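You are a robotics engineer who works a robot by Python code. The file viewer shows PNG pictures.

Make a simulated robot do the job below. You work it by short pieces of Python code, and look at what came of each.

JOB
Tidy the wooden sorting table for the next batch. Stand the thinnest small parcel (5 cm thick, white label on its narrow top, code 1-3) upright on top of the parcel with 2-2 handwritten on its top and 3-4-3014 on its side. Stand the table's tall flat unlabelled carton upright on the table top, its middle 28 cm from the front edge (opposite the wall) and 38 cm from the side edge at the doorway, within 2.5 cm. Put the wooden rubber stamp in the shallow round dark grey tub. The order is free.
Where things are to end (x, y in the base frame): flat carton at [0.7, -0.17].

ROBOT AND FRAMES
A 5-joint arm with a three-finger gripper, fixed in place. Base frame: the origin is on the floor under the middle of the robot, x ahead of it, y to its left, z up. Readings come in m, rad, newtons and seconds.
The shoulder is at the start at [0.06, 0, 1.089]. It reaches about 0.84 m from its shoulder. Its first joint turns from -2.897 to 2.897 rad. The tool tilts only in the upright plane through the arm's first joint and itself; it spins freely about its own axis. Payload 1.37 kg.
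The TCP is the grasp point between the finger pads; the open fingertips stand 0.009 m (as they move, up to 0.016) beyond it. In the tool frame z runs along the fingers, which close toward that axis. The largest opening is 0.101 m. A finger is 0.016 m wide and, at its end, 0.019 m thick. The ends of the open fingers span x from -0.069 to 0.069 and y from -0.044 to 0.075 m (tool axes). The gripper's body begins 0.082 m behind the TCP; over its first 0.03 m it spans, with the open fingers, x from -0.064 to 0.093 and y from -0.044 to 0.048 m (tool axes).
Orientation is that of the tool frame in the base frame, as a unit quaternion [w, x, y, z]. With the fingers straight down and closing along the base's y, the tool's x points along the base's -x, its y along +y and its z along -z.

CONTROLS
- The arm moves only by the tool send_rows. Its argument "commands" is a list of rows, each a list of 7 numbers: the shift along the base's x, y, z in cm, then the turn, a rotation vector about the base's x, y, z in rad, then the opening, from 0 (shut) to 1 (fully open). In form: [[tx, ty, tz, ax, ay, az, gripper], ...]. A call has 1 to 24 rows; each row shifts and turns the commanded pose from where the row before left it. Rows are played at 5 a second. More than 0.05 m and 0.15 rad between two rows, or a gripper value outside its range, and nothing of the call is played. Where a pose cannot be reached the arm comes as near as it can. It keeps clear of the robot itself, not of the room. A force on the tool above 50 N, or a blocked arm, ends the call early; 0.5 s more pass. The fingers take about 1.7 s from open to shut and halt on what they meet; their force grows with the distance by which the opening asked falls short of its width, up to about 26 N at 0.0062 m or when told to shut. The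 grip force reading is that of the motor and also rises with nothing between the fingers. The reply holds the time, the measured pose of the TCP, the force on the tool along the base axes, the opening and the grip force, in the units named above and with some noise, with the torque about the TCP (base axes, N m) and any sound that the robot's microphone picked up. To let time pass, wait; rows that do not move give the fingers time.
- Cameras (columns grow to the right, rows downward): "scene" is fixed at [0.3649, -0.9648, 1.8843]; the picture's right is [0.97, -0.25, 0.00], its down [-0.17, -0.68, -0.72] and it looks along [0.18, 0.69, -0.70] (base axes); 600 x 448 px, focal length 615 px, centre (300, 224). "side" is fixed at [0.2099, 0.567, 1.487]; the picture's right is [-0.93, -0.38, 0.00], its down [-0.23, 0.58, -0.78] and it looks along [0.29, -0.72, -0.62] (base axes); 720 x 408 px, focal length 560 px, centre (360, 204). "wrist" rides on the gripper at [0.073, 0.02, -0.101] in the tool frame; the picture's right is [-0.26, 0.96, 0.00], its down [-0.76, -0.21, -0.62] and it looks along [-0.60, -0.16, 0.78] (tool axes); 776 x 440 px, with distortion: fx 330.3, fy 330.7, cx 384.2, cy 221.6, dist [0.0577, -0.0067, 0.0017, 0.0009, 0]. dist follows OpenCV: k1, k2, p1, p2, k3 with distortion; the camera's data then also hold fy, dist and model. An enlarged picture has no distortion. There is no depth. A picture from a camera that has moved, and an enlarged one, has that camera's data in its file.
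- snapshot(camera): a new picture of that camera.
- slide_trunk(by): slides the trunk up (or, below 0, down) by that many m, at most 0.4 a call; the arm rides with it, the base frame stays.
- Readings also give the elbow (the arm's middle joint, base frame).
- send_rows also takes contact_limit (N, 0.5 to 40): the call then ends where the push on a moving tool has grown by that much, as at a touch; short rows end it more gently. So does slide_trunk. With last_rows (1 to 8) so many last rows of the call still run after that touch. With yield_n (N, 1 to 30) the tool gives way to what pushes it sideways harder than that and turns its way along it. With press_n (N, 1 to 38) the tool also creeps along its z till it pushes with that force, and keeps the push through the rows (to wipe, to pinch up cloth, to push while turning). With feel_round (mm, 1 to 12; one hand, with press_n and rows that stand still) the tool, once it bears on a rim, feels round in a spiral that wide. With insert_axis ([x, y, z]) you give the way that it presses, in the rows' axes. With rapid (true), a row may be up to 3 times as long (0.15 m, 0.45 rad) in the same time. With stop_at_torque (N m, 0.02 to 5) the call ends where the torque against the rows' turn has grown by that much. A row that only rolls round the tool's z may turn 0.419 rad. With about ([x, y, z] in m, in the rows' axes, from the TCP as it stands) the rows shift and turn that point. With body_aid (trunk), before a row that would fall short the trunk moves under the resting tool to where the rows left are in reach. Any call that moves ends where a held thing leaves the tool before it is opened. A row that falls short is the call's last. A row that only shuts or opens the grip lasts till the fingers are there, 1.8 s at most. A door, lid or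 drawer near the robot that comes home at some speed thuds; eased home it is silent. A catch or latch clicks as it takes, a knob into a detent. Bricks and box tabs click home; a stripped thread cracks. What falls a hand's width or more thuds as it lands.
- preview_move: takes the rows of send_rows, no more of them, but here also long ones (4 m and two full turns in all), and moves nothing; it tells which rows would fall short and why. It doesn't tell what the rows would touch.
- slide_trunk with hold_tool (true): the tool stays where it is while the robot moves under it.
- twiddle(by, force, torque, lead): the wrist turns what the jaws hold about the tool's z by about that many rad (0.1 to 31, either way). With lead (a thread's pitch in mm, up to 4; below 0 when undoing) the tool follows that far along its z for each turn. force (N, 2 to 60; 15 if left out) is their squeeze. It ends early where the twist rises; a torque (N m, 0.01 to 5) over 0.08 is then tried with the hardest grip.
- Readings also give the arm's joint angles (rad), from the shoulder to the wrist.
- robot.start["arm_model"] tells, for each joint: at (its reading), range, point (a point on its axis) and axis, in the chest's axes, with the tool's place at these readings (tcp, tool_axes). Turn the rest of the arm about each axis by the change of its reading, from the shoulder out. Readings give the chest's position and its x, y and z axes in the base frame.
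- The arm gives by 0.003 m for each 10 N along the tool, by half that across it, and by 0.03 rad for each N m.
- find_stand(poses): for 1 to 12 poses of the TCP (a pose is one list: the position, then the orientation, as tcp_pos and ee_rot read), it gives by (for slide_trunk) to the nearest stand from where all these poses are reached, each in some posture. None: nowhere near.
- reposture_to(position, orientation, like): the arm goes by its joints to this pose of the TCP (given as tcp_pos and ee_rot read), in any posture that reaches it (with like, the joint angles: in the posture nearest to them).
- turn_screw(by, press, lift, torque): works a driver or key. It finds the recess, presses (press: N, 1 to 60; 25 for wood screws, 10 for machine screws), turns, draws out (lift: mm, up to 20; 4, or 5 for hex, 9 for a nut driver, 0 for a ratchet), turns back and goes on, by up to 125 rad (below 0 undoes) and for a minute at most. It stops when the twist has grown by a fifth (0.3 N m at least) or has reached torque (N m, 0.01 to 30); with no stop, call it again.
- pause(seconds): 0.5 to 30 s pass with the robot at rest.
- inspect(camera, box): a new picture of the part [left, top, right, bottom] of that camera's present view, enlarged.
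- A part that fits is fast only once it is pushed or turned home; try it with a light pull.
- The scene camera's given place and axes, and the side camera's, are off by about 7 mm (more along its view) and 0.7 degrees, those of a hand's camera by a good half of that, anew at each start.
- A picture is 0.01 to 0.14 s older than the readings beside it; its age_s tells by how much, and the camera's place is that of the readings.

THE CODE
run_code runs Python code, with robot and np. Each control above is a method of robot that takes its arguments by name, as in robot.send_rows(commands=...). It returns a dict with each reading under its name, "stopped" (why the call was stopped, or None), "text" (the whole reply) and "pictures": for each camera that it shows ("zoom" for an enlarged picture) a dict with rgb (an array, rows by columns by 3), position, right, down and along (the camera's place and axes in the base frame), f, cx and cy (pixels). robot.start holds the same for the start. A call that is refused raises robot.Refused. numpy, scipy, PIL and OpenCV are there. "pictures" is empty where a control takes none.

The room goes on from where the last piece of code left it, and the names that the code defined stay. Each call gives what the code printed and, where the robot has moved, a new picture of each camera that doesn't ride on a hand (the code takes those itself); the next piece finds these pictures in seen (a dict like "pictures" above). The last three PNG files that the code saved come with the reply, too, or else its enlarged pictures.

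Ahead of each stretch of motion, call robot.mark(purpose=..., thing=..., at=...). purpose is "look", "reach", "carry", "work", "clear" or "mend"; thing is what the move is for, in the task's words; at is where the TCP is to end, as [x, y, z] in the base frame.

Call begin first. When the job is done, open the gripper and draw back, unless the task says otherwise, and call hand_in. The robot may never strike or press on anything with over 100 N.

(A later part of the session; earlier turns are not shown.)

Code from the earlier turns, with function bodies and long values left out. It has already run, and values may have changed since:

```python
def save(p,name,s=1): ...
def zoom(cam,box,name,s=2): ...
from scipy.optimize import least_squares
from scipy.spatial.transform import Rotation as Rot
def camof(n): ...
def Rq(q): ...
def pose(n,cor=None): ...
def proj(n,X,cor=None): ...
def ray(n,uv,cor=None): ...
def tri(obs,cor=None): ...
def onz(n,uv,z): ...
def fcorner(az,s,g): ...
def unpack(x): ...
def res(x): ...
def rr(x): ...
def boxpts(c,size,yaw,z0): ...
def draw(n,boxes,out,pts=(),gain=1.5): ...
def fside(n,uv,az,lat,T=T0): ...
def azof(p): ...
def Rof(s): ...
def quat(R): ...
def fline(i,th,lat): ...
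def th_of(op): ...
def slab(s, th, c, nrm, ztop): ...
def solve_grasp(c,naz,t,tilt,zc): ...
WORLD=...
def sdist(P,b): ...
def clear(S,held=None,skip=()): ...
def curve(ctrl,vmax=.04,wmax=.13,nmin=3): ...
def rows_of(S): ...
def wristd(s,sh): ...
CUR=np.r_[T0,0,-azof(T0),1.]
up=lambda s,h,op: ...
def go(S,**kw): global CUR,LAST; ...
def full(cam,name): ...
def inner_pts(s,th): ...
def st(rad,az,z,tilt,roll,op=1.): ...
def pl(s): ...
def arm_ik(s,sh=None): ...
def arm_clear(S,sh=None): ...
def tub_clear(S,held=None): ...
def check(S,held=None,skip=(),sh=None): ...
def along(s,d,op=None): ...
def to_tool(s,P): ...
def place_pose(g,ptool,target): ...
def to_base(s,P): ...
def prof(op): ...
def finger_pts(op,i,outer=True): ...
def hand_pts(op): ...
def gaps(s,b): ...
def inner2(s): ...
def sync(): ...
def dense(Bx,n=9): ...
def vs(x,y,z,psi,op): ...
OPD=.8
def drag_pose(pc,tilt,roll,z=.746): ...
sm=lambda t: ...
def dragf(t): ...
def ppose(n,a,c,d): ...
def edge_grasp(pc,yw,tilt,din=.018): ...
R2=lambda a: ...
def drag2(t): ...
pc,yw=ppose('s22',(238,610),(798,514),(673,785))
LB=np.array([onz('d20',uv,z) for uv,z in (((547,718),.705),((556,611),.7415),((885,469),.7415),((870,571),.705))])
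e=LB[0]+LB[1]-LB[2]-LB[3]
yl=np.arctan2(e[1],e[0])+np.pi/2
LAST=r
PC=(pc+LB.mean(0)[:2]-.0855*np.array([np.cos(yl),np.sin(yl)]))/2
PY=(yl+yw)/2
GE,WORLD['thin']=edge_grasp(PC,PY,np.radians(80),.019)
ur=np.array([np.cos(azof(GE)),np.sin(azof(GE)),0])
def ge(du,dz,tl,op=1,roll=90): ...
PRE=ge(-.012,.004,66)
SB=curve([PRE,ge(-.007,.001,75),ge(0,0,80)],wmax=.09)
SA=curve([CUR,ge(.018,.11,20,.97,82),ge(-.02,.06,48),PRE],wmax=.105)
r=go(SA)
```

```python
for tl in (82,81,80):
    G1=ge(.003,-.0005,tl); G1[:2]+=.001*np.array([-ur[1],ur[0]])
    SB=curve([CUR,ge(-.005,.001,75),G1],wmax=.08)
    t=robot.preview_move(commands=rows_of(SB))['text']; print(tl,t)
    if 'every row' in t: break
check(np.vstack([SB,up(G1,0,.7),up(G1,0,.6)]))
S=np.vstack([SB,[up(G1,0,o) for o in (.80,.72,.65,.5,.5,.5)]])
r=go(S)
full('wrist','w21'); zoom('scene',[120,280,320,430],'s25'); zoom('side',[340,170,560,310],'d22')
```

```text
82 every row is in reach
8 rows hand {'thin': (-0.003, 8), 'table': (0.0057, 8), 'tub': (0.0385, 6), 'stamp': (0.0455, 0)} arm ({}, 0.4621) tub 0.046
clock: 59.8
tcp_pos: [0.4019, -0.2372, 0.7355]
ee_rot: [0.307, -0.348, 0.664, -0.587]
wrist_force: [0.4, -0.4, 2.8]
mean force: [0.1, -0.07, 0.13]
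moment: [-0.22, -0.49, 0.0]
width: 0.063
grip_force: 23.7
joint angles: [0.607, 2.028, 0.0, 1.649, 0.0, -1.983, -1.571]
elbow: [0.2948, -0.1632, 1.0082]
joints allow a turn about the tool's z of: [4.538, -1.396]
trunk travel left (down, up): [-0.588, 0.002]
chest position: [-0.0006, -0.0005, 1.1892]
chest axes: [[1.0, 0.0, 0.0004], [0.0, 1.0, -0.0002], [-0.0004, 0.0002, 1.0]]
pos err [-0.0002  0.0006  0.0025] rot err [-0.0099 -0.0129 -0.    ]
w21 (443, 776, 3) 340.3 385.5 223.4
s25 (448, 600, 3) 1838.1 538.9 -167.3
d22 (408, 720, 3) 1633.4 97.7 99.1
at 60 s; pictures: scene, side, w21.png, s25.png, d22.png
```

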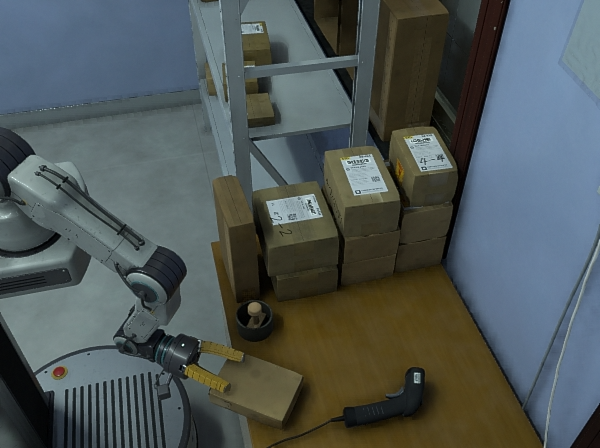

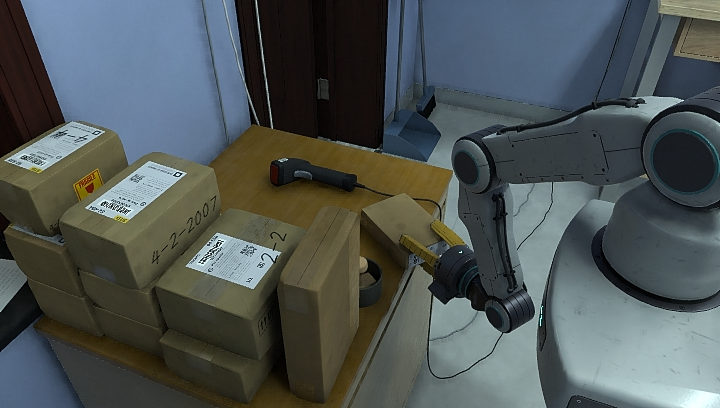

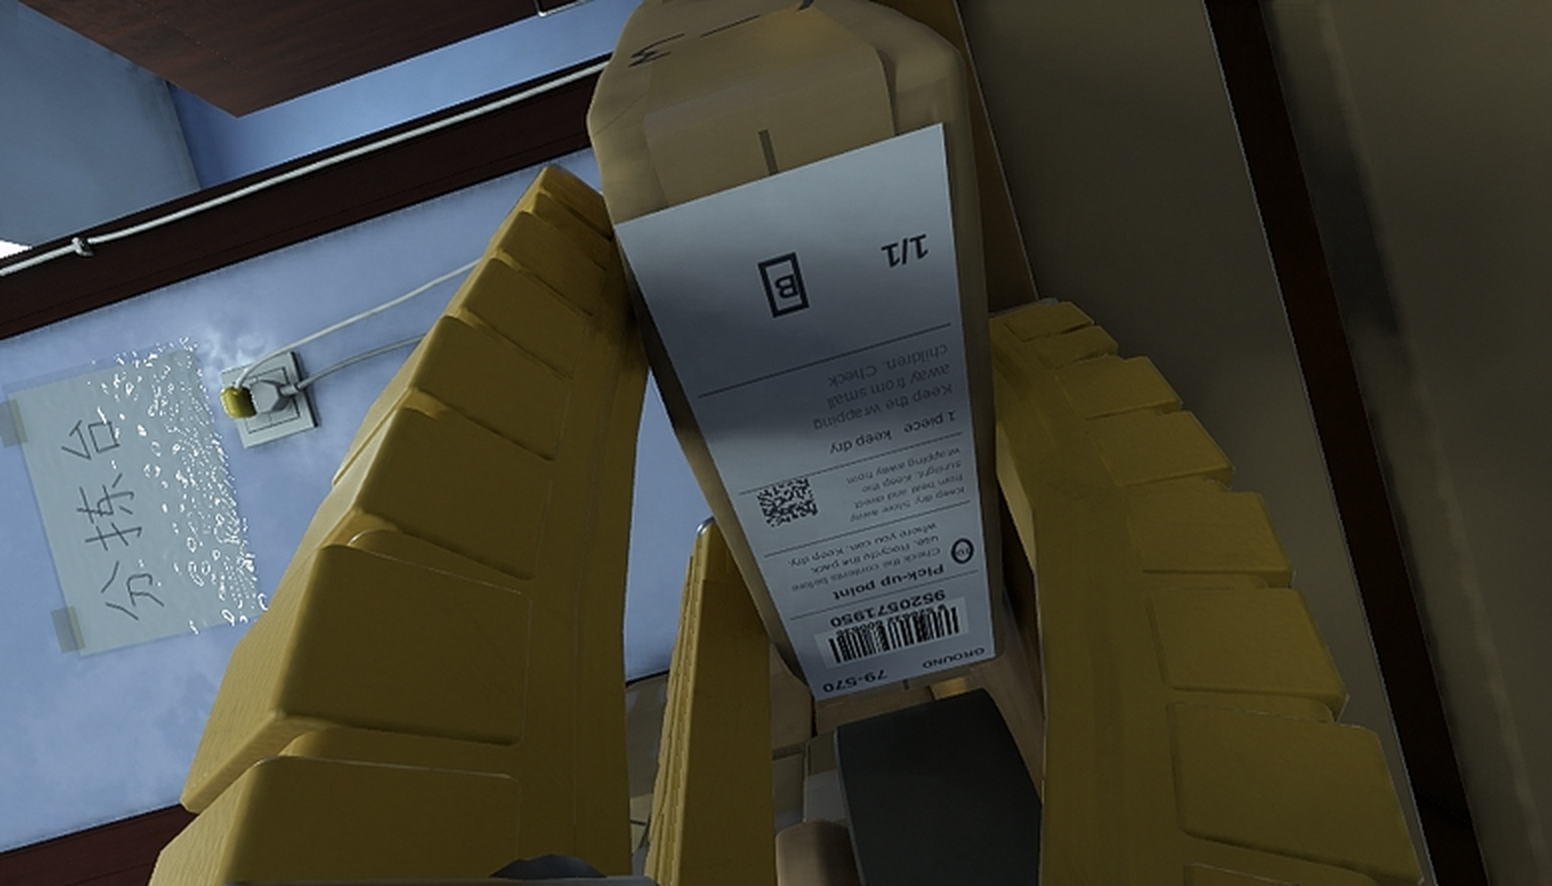

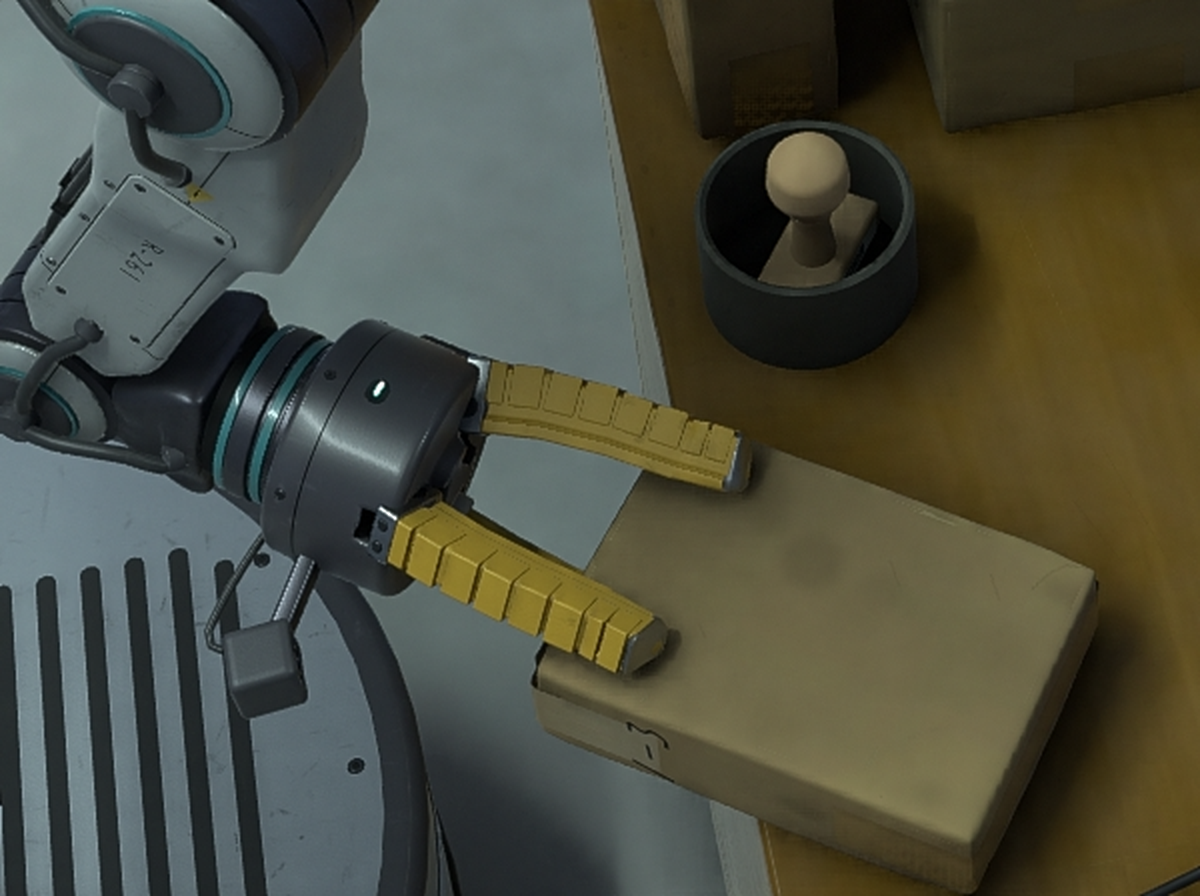

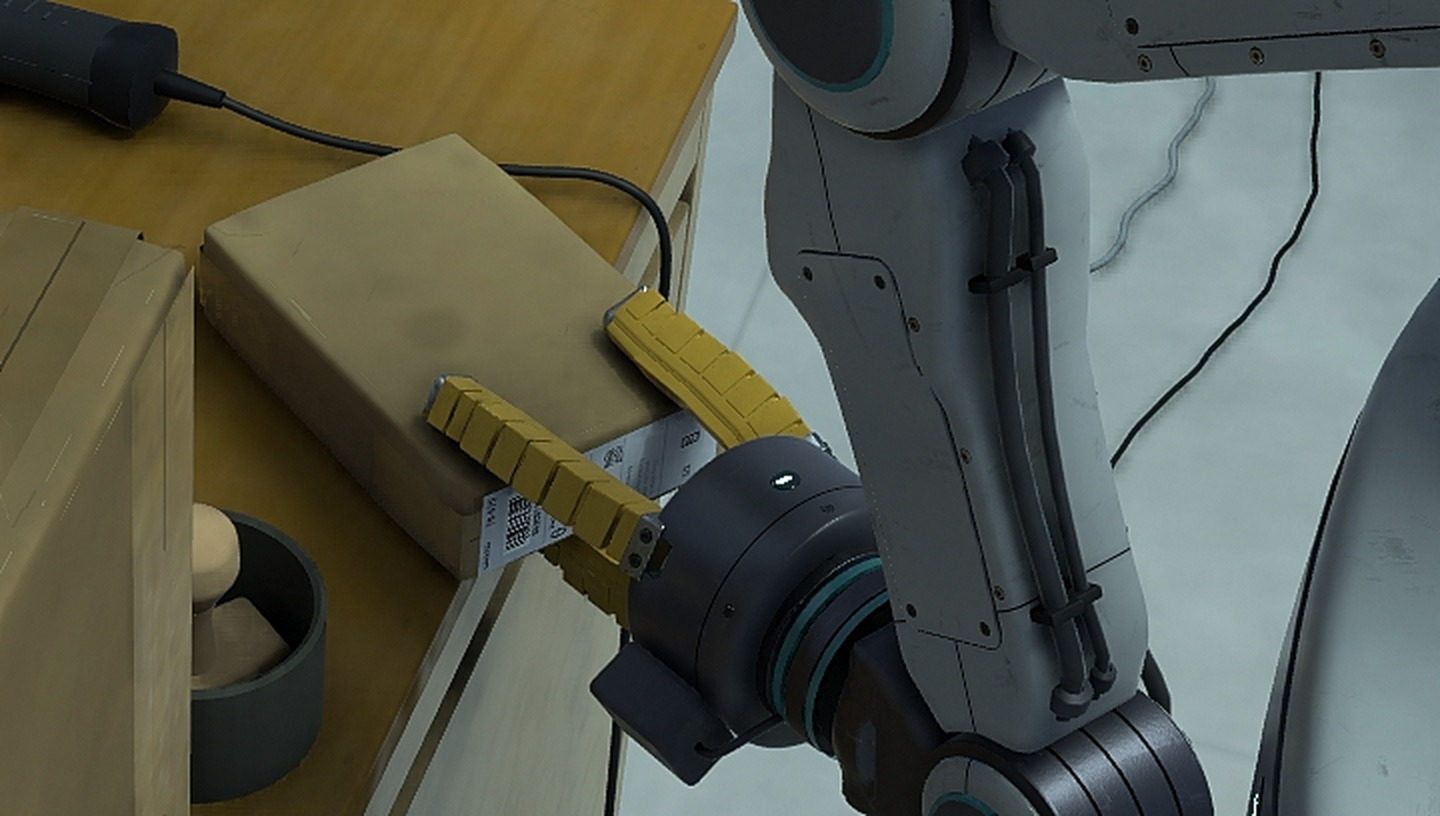

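```python
G1[5]=.5
HT=to_tool(G1,boxpts(*WORLD['thin']))
MIDP=np.r_[.545,-.215,.93,np.radians(0),np.pi/2,.5]
S=curve([CUR,np.r_[G1[:3]+.004*ur+[0,0,.04],np.radians(75),np.pi/2,.5],np.r_[.445,-.255,.85,np.radians(42),np.pi/2,.5],MIDP],vmax=.03,wmax=.1)
check(S[1:],dense(HT),skip=('thin',)); print([round(to_base(s,HT)[:,2].min(),3) for s in S])
t=robot.preview_move(commands=rows_of(S))['text']; print(t); assert 'every row' in t
c=clear(S,dense(HT),('thin','table')); assert min(v[0] for v in c.values())>.015
robot.mark(purpose='carry',thing='thinnest small parcel 1-3',at=[.615,.062,1.04])
r=go(S)
full('wrist','w22'); zoom('scene',[190,230,410,400],'s26'); zoom('side',[220,80,520,270],'d23')
```

```text
16 rows hand {'table': (0.0041, 0), 'scanner': (0.0409, 7), 'tub': (0.042, 3), 'stamp': (0.0477, 5)} arm ({}, 0.5319) tub 0.0539
[np.float64(0.7), np.float64(0.704), np.float64(0.708), np.float64(0.712), np.float64(0.714), np.float64(0.715), np.float64(0.717), np.float64(0.719), np.float64(0.722), np.float64(0.725), np.float64(0.729), np.float64(0.735), np.float64(0.741), np.float64(0.748), np.float64(0.757), np.float64(0.766), np.float64(0.773), np.float64(0.777)]
every row is in reach
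clock: 63.8
tcp_pos: [0.5444, -0.2137, 0.9311]
ee_rot: [-0.001, -0.545, 0.839, 0.001]
wrist_force: [-0.2, 0.5, -2.9]
moment: [0.03, -0.02, 0.04]
width: 0.0622
grip_force: 22.0
joint angles: [0.415, 1.07, 0.0, 1.253, 0.0, 0.82, -1.567]
elbow: [0.3434, -0.1252, 1.318]
joints allow a turn about the tool's z of: [4.538, -1.396]
trunk travel left (down, up): [-0.588, 0.002]
chest position: [0.0018, 0.0003, 1.1902]
chest axes: [[1.0, 0.0, -0.0006], [0.0, 1.0, 0.0001], [0.0006, -0.0001, 1.0]]
pos err [-0.0006  0.0013  0.0011] rot err [ 0.0006  0.0028 -0.0022]
w22 (443, 776, 3) 340.3 385.5 223.4
s26 (448, 600, 3) 1621.9 300.0 -15.8
d23 (408, 720, 3) 1203.6 338.5 266.3
at 64 s; pictures: scene, side, w22.png, s26.png, d23.png
```

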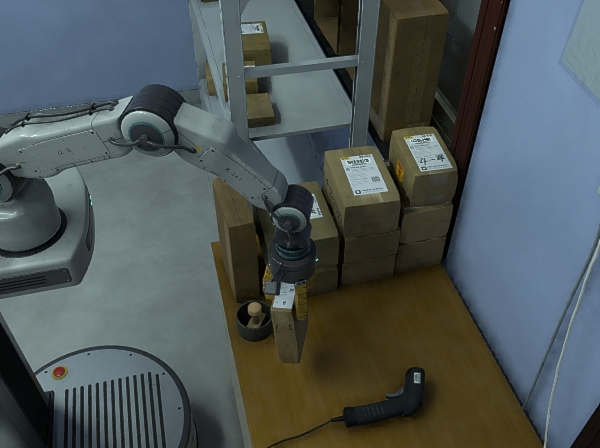

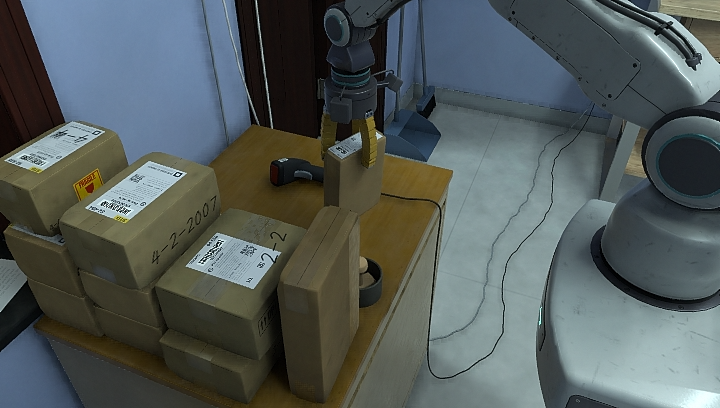

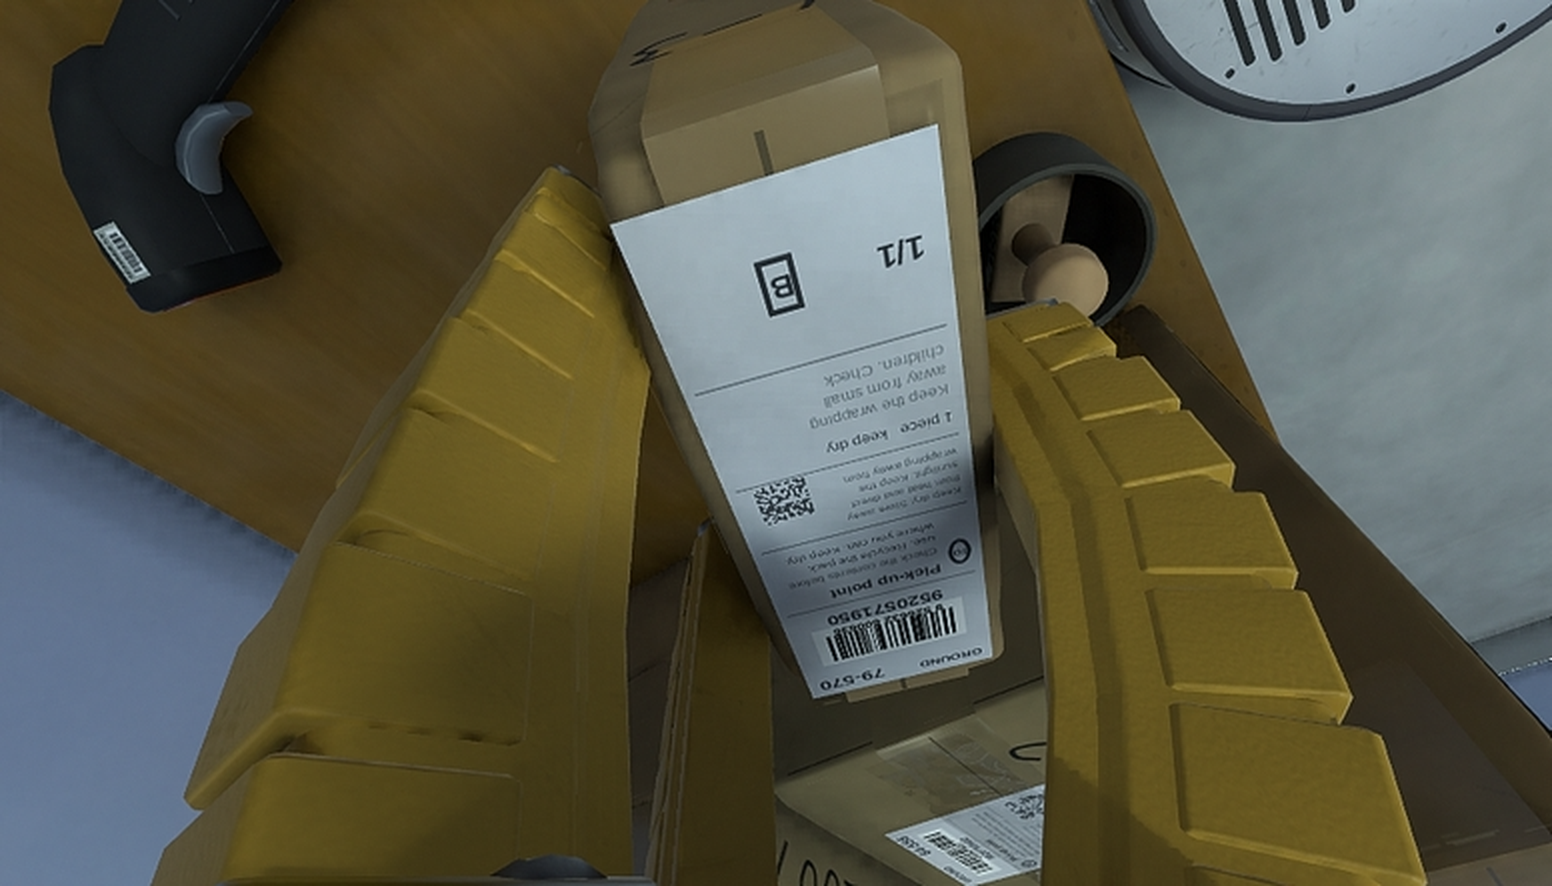

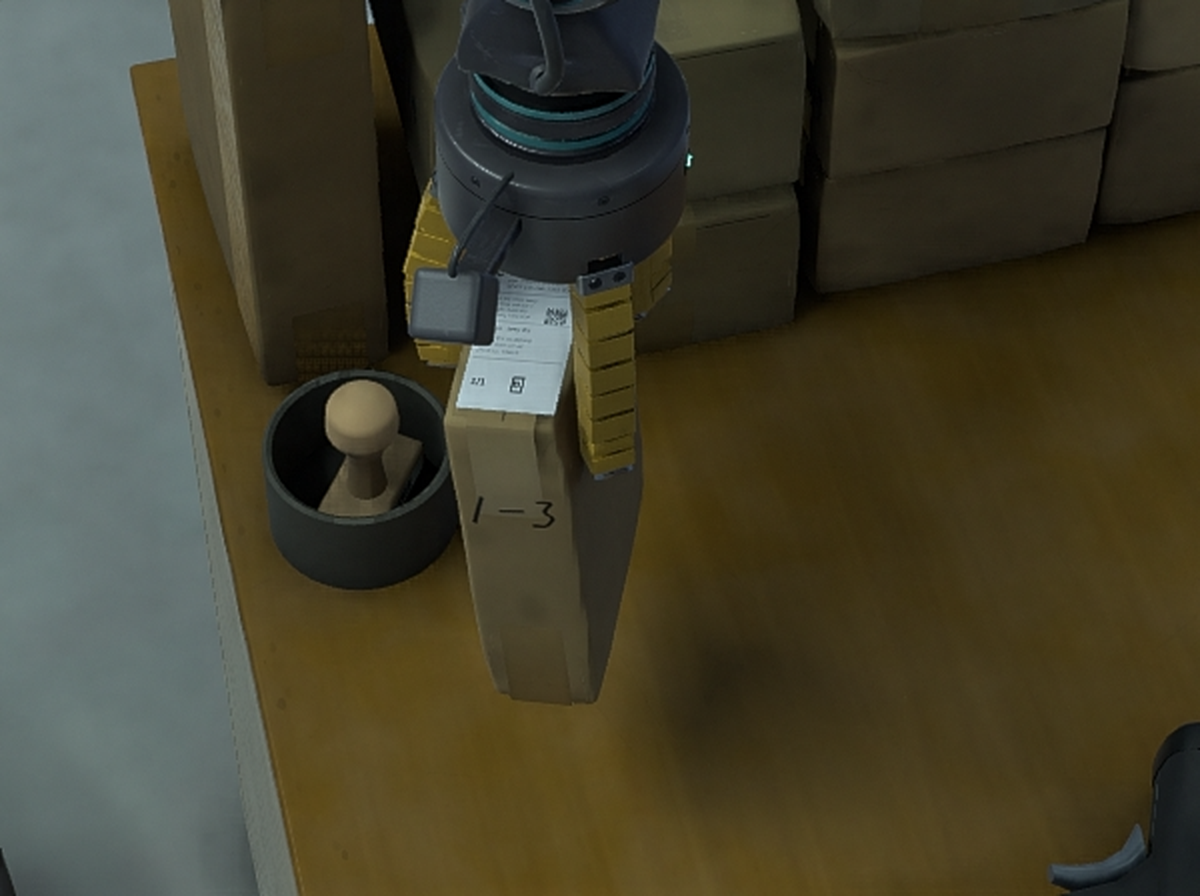

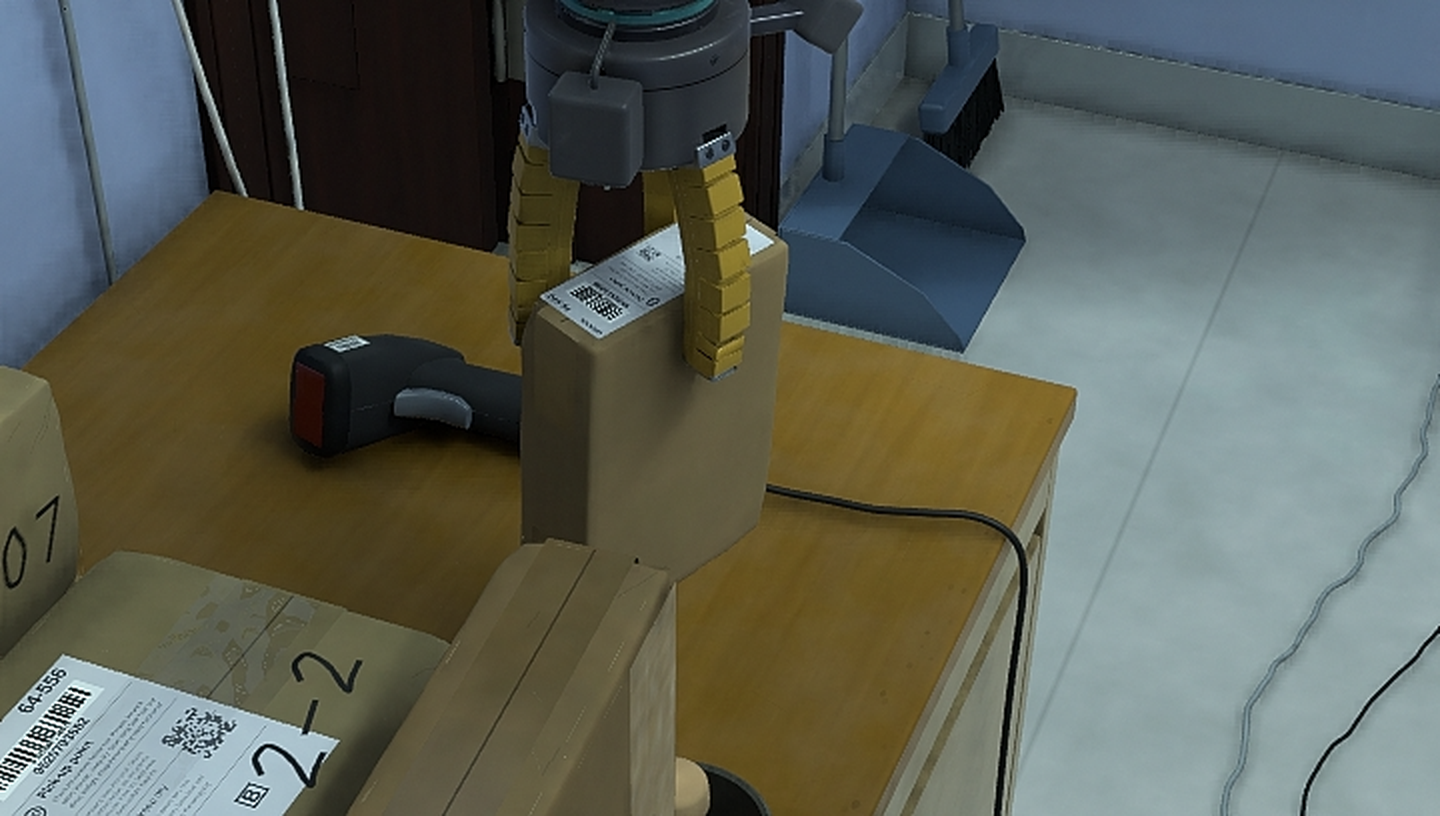

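```python
LM=np.array([[.05,.01825,0],[.05,-.01825,0],[-.05,-.01825,0],[-.05,.01825,0]]) # A,B,C,D ; z out of label
def pnp(obs,R_init,t_init):
    def f(x):
        R=Rot.from_rotvec(x[:3]).as_matrix()@R_init; P=LM@R.T+x[3:]
        return np.concatenate([(proj(n,P[i])-uv) for n,l in obs.items() for i,uv in enumerate(l) if uv is not None])
    s=least_squares(f,np.r_[0,0,0,t_init],x_scale=[.1]*3+[.01]*3); return Rot.from_rotvec(s.x[:3]).as_matrix()@R_init,s.x[3:],np.abs(s.fun).max()
zl=np.array([np.cos(PY),np.sin(PY),0]); yl_=np.array([0,0,-1.]); RL=np.c_[np.cross(yl_,zl),yl_,zl]; print('expected',RL.round(3))
for n,l in (('w20',[(988,554),(847,634),(699,168),(945,67)]),('w21',[(995,656),(815,700),(613,225),(942,123)])):
    R,t,e=pnp({n:l},RL,LB.mean(0)); print(n,np.degrees(Rot.from_matrix(RL.T@R).as_rotvec()).round(2),t.round(4),e)
Ri=Rof(CUR)@Rof(G1).T@RL; ti=to_base(CUR,to_tool(G1,LB.mean(0)))
R,t,e=pnp({'w22':[(992,657),(812,698),(610,225),(936,125)]},Ri,ti); print(np.degrees(Rot.from_matrix(Ri.T@R).as_rotvec()).round(2),(t-ti).round(4),e)
R2_,t2,e=pnp({'s26':[None,None,(555,415),(456,407)],'d23':[(600,339),(540,296),None,(775,241)]},Ri,ti); print(np.degrees(Rot.from_matrix(Ri.T@R2_).as_rotvec()).round(2),(t2-ti).round(4),e)
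print('up axis in tool',(Rof(CUR).T@Ri)[:,2],(Rof(CUR).T@R)[:,2])
zoom('scene',[220,265,360,370],'s27'); zoom('side',[270,115,450,225],'d24')
for n,o_ in (('w22','o1.png'),('s27','o2.png'),('d24','o3.png')): draw(n,[to_base(CUR,HT)],o_,gain=1.5)
```

```text
expected [[ 0.597  0.    -0.803]
 [ 0.803  0.     0.597]
 [ 0.    -1.     0.   ]]
w20 [-0.05 -0.52 -0.17] [ 0.3812 -0.2231  0.7224] 0.22832429303866775
w21 [ 1.33 -0.72 -0.16] [ 0.3823 -0.2241  0.7266] 0.5426342688889463
[ 3.04 -0.98 -0.17] [0.003  0.0018 0.0023] 0.548290687380927
[ 2.89 -0.17  0.18] [0.002  0.0008 0.0051] 0.5033238176218902
up axis in tool [-0.03322091  0.13909628 -0.98972147] [-0.0160586   0.08642226 -0.99612917]
s27 (448, 600, 3) 2625.9 342.7 -174.9
d24 (408, 720, 3) 2078.9 360.0 330.1
at 64 s; pictures: o1.png, o2.png, o3.png
```

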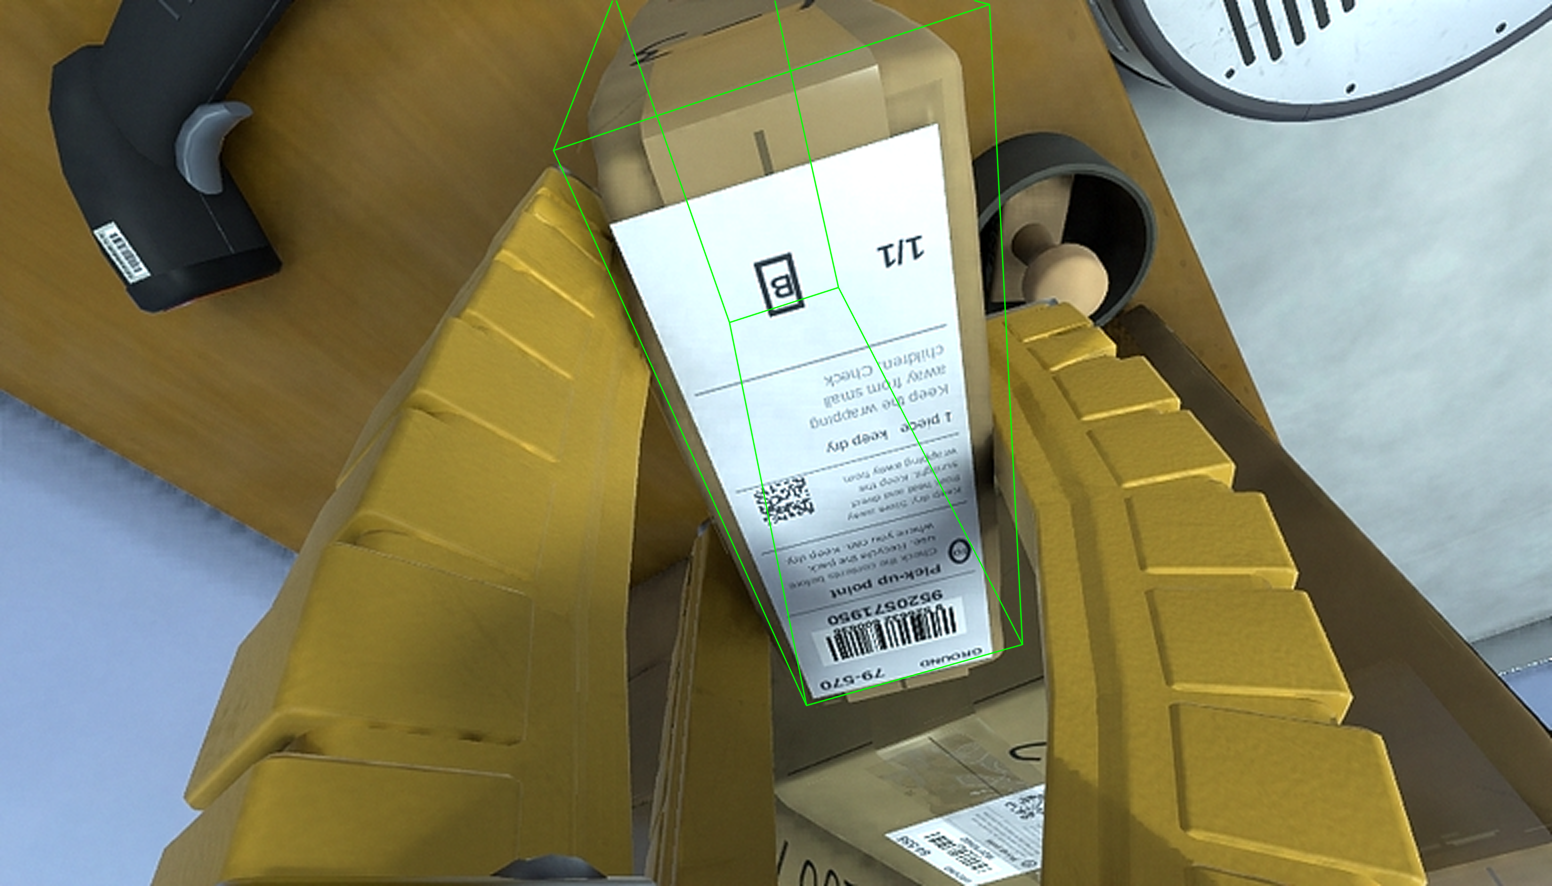

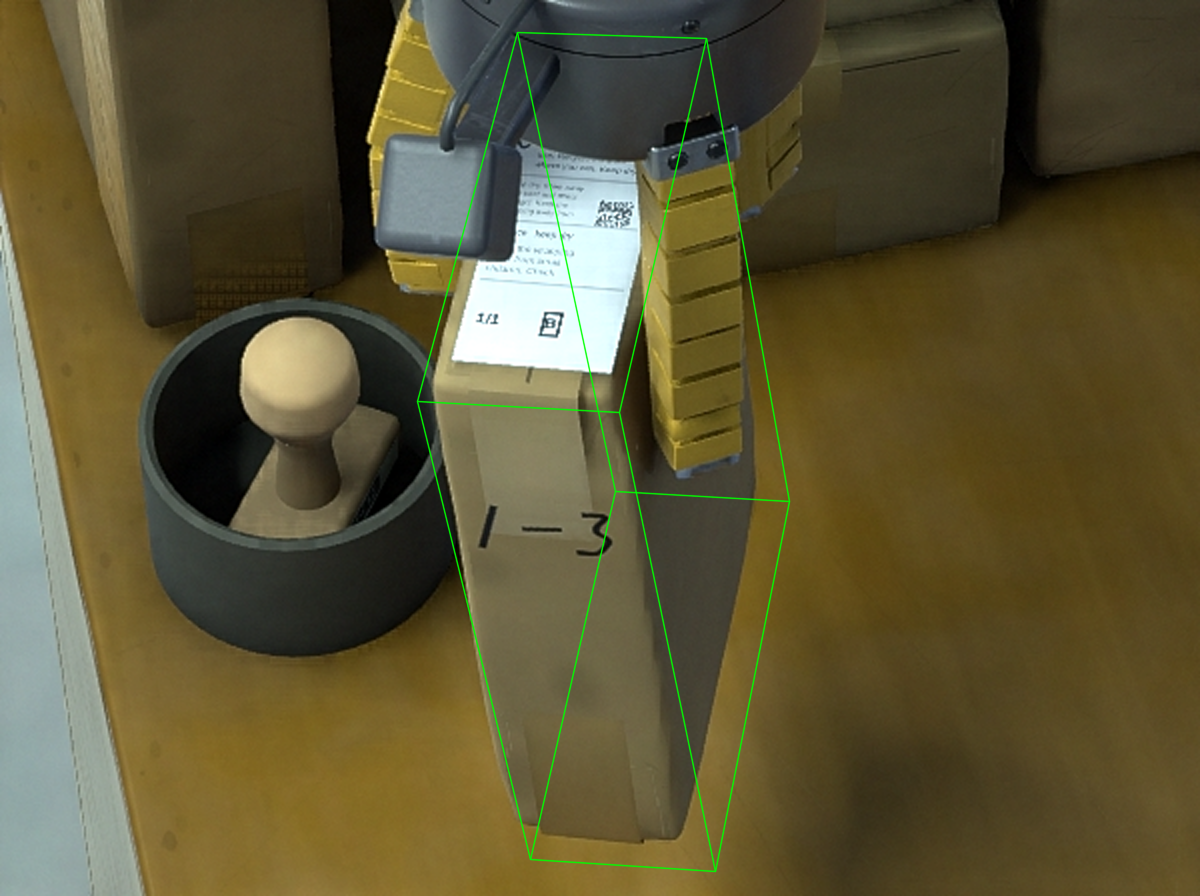

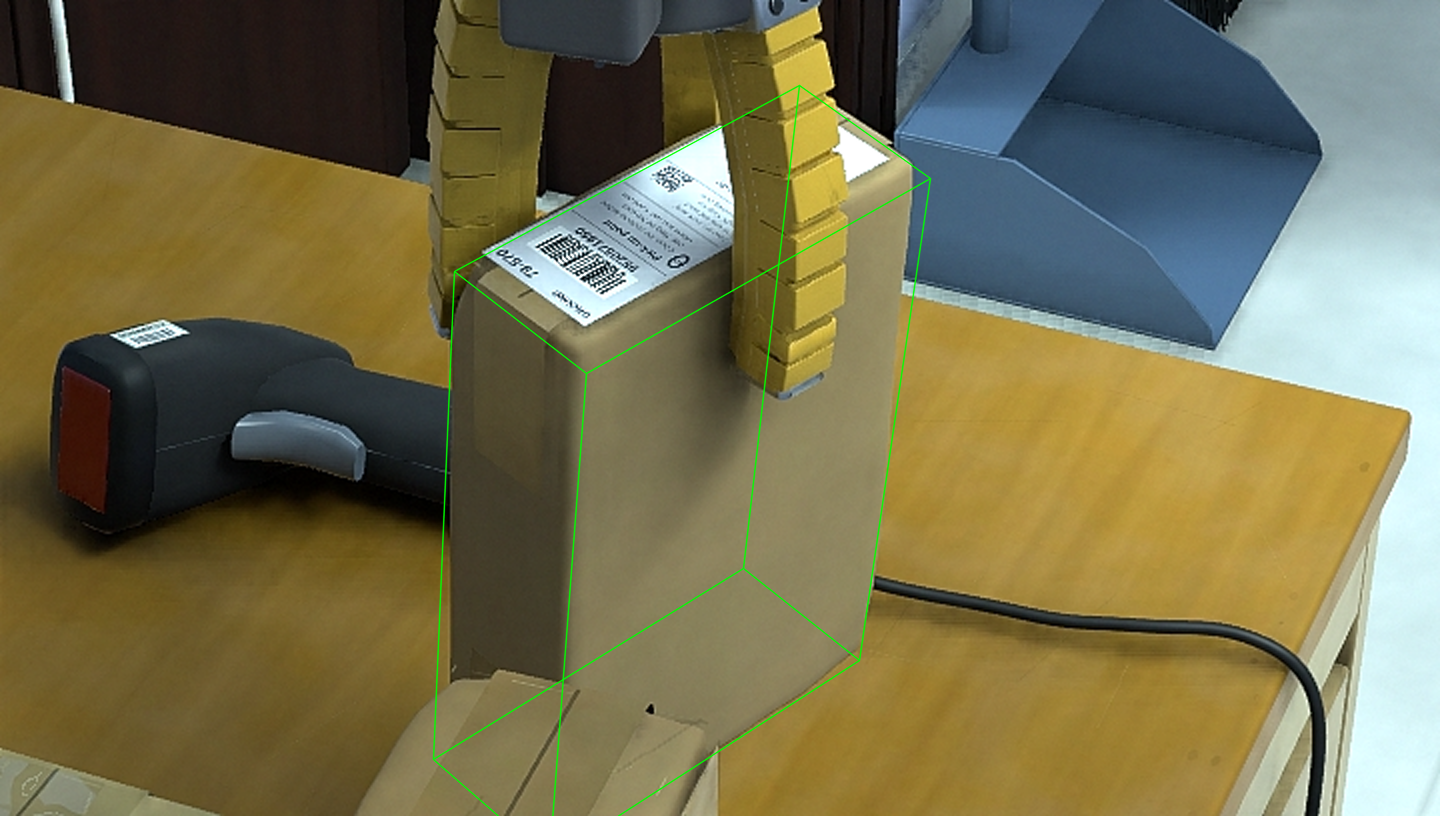

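```python
Rm=Ri@Rot.from_rotvec(np.radians([3.0,-.4,0])).as_matrix(); tm=(t+t2)/2
RT=Rof(CUR).T@Rm; tT=to_tool(np.r_[LAST['tcp_pos'],CUR[3:]],tm); sync()
HT=(boxpts((0,0),(.114,.046,.17),0,-.1705))@RT.T+tT
x=least_squares(lambda x:(Rof(np.r_[.62,.062,1,x])@RT)[:2,2],[-.09,np.pi/2]).x; print(np.degrees(x))
P1=place_pose(np.r_[0,0,0,x,.5],HT[:4].mean(0),[.610,.062,.890]); print(P1,arm_ik(P1)[3],to_base(P1,HT[:4]).round(3))
S=curve([CUR,np.r_[.575,-.195,1.04,-.02,np.pi/2,.5],np.r_[.605,-.09,1.075,-.05,(np.pi/2+x[1])/2,.5],np.r_[P1[0]-.005,.04,1.07,x,.5],up(P1,.012,.5)],vmax=.03)
check(S,dense(HT),skip=('thin',)); print([clear([s],dense(HT)).get('2-2',(None,))[0] for s in S])
print(robot.preview_move(commands=rows_of(np.vstack([S,P1])))['text'])
```

```text
[ -5.2190264  106.74018103]
[ 0.61695902  0.06568851  1.03664255 -0.09108919  1.8629676   0.5       ] 0.5887510866437391 [[0.654 0.019 0.89 ]
 [0.609 0.123 0.89 ]
 [0.566 0.105 0.89 ]
 [0.611 0.001 0.89 ]]
15 rows hand {'scanner': (0.0712, 0), 'tub': (0.0449, 0), 'stamp': (0.0441, 0), '2-2': (0.012, 15), 'carton': (0.0592, 12), '4-2': (0.0539, 15)} arm ({}, 0.5905) tub 0.0559
[None, None, None, None, None, 0.0743, 0.0536, 0.0337, 0.0242, 0.028, 0.0304, 0.031, 0.0294, 0.0241, 0.0172, 0.012]
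every row is in reach
at 64 s; pictures: scene, side
```

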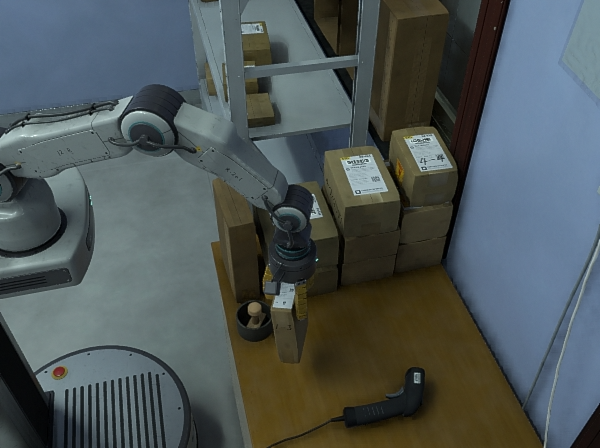

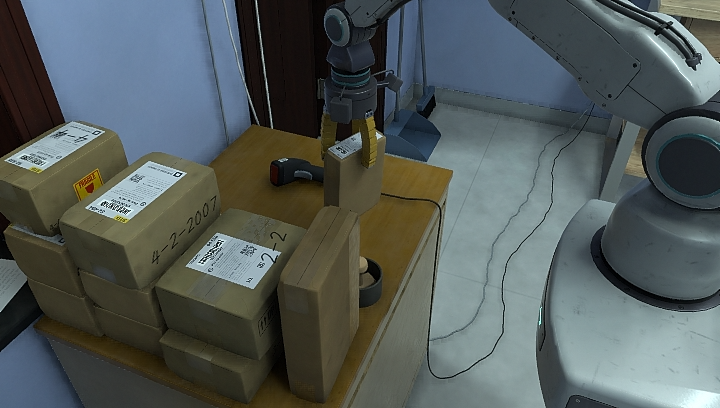

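```python
P1=place_pose(np.r_[0,0,0,x,.5],HT[:4].mean(0),[.615,.062,.890])
S=curve([CUR,np.r_[.575,-.195,1.045,-.02,np.pi/2,.5],np.r_[.605,-.09,1.075,-.05,(np.pi/2+x[1])/2,.5],np.r_[P1[0]-.007,.04,1.07,x,.5],up(P1,.012,.5)],vmax=.03)
check(S,dense(HT),skip=('thin',))
t_=robot.preview_move(commands=rows_of(np.vstack([S,P1])))['text']; assert 'every row' in t_,t_
robot.mark(purpose='carry',thing='thinnest small parcel 1-3',at=P1[:3].round(4).tolist())
r=go(S); assert not r['stopped']
r=go(np.array([CUR]+[up(P1,h,.5) for h in (.007,.004,.002,0,-.0015,-.003,-.0045,-.006)]),contact_limit=4); sync()
full('wrist','w23'); zoom('scene',[200,90,400,250],'s28'); zoom('side',[110,110,410,330],'d25')
```

```text
15 rows hand {'scanner': (0.0712, 0), 'tub': (0.0449, 0), 'stamp': (0.0441, 0), '2-2': (0.012, 15), 'carton': (0.0603, 9), '4-2': (0.0489, 15)} arm ({}, 0.5954) tub 0.0559
clock: 67.6
tcp_pos: [0.6239, 0.0663, 1.0475]
ee_rot: [0.031, 0.835, -0.549, -0.036]
wrist_force: [0.4, 0.2, -2.8]
moment: [-0.01, -0.06, 0.0]
width: 0.0621
grip_force: 22.6
joint angles: [-0.115, 1.155, 0.0, 0.592, 0.0, 1.489, -1.864]
elbow: [0.379, 0.0384, 1.2899]
joints allow a turn about the tool's z of: [4.712, -1.047]
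trunk travel left (down, up): [-0.588, 0.002]
chest position: [0.0001, 0.0006, 1.1888]
chest axes: [[1.0, 0.0, -0.0008], [0.0, 1.0, -0.0009], [0.0008, 0.0009, 1.0]]
pos err [ 0.0019  0.0006 -0.0011] rot err [-0.0018  0.0037 -0.0009]
clock: 69.8
tcp_pos: [0.6234, 0.0652, 1.0335]
ee_rot: [0.03, 0.835, -0.549, -0.035]
wrist_force: [0.8, -0.5, -1.5]
moment: [-0.03, -0.07, 0.04]
width: 0.0621
grip_force: 22.0
joint angles: [-0.113, 1.161, 0.0, 0.632, 0.0, 1.442, -1.864]
elbow: [0.382, 0.0393, 1.2902]
joints allow a turn about the tool's z of: [4.712, -1.047]
trunk travel left (down, up): [-0.588, 0.002]
chest position: [-0.0, 0.0004, 1.1888]
chest axes: [[1.0, -0.0002, -0.0006], [0.0002, 1.0, -0.0008], [0.0006, 0.0008, 1.0]]
stopped in row 8: the force on the tool changed by as much as was asked; the commanded pose now lies on the row's line, as far along as the tool got
pos err [ 0.0014 -0.0005  0.0029] rot err [-0.0012  0.001  -0.0009]
w23 (443, 776, 3) 340.3 385.5 223.4
s28 (448, 600, 3) 1723.2 300.0 375.2
d25 (408, 720, 3) 1039.4 545.5 174.3
at 70 s; pictures: scene, side, w23.png, s28.png, d25.png
```

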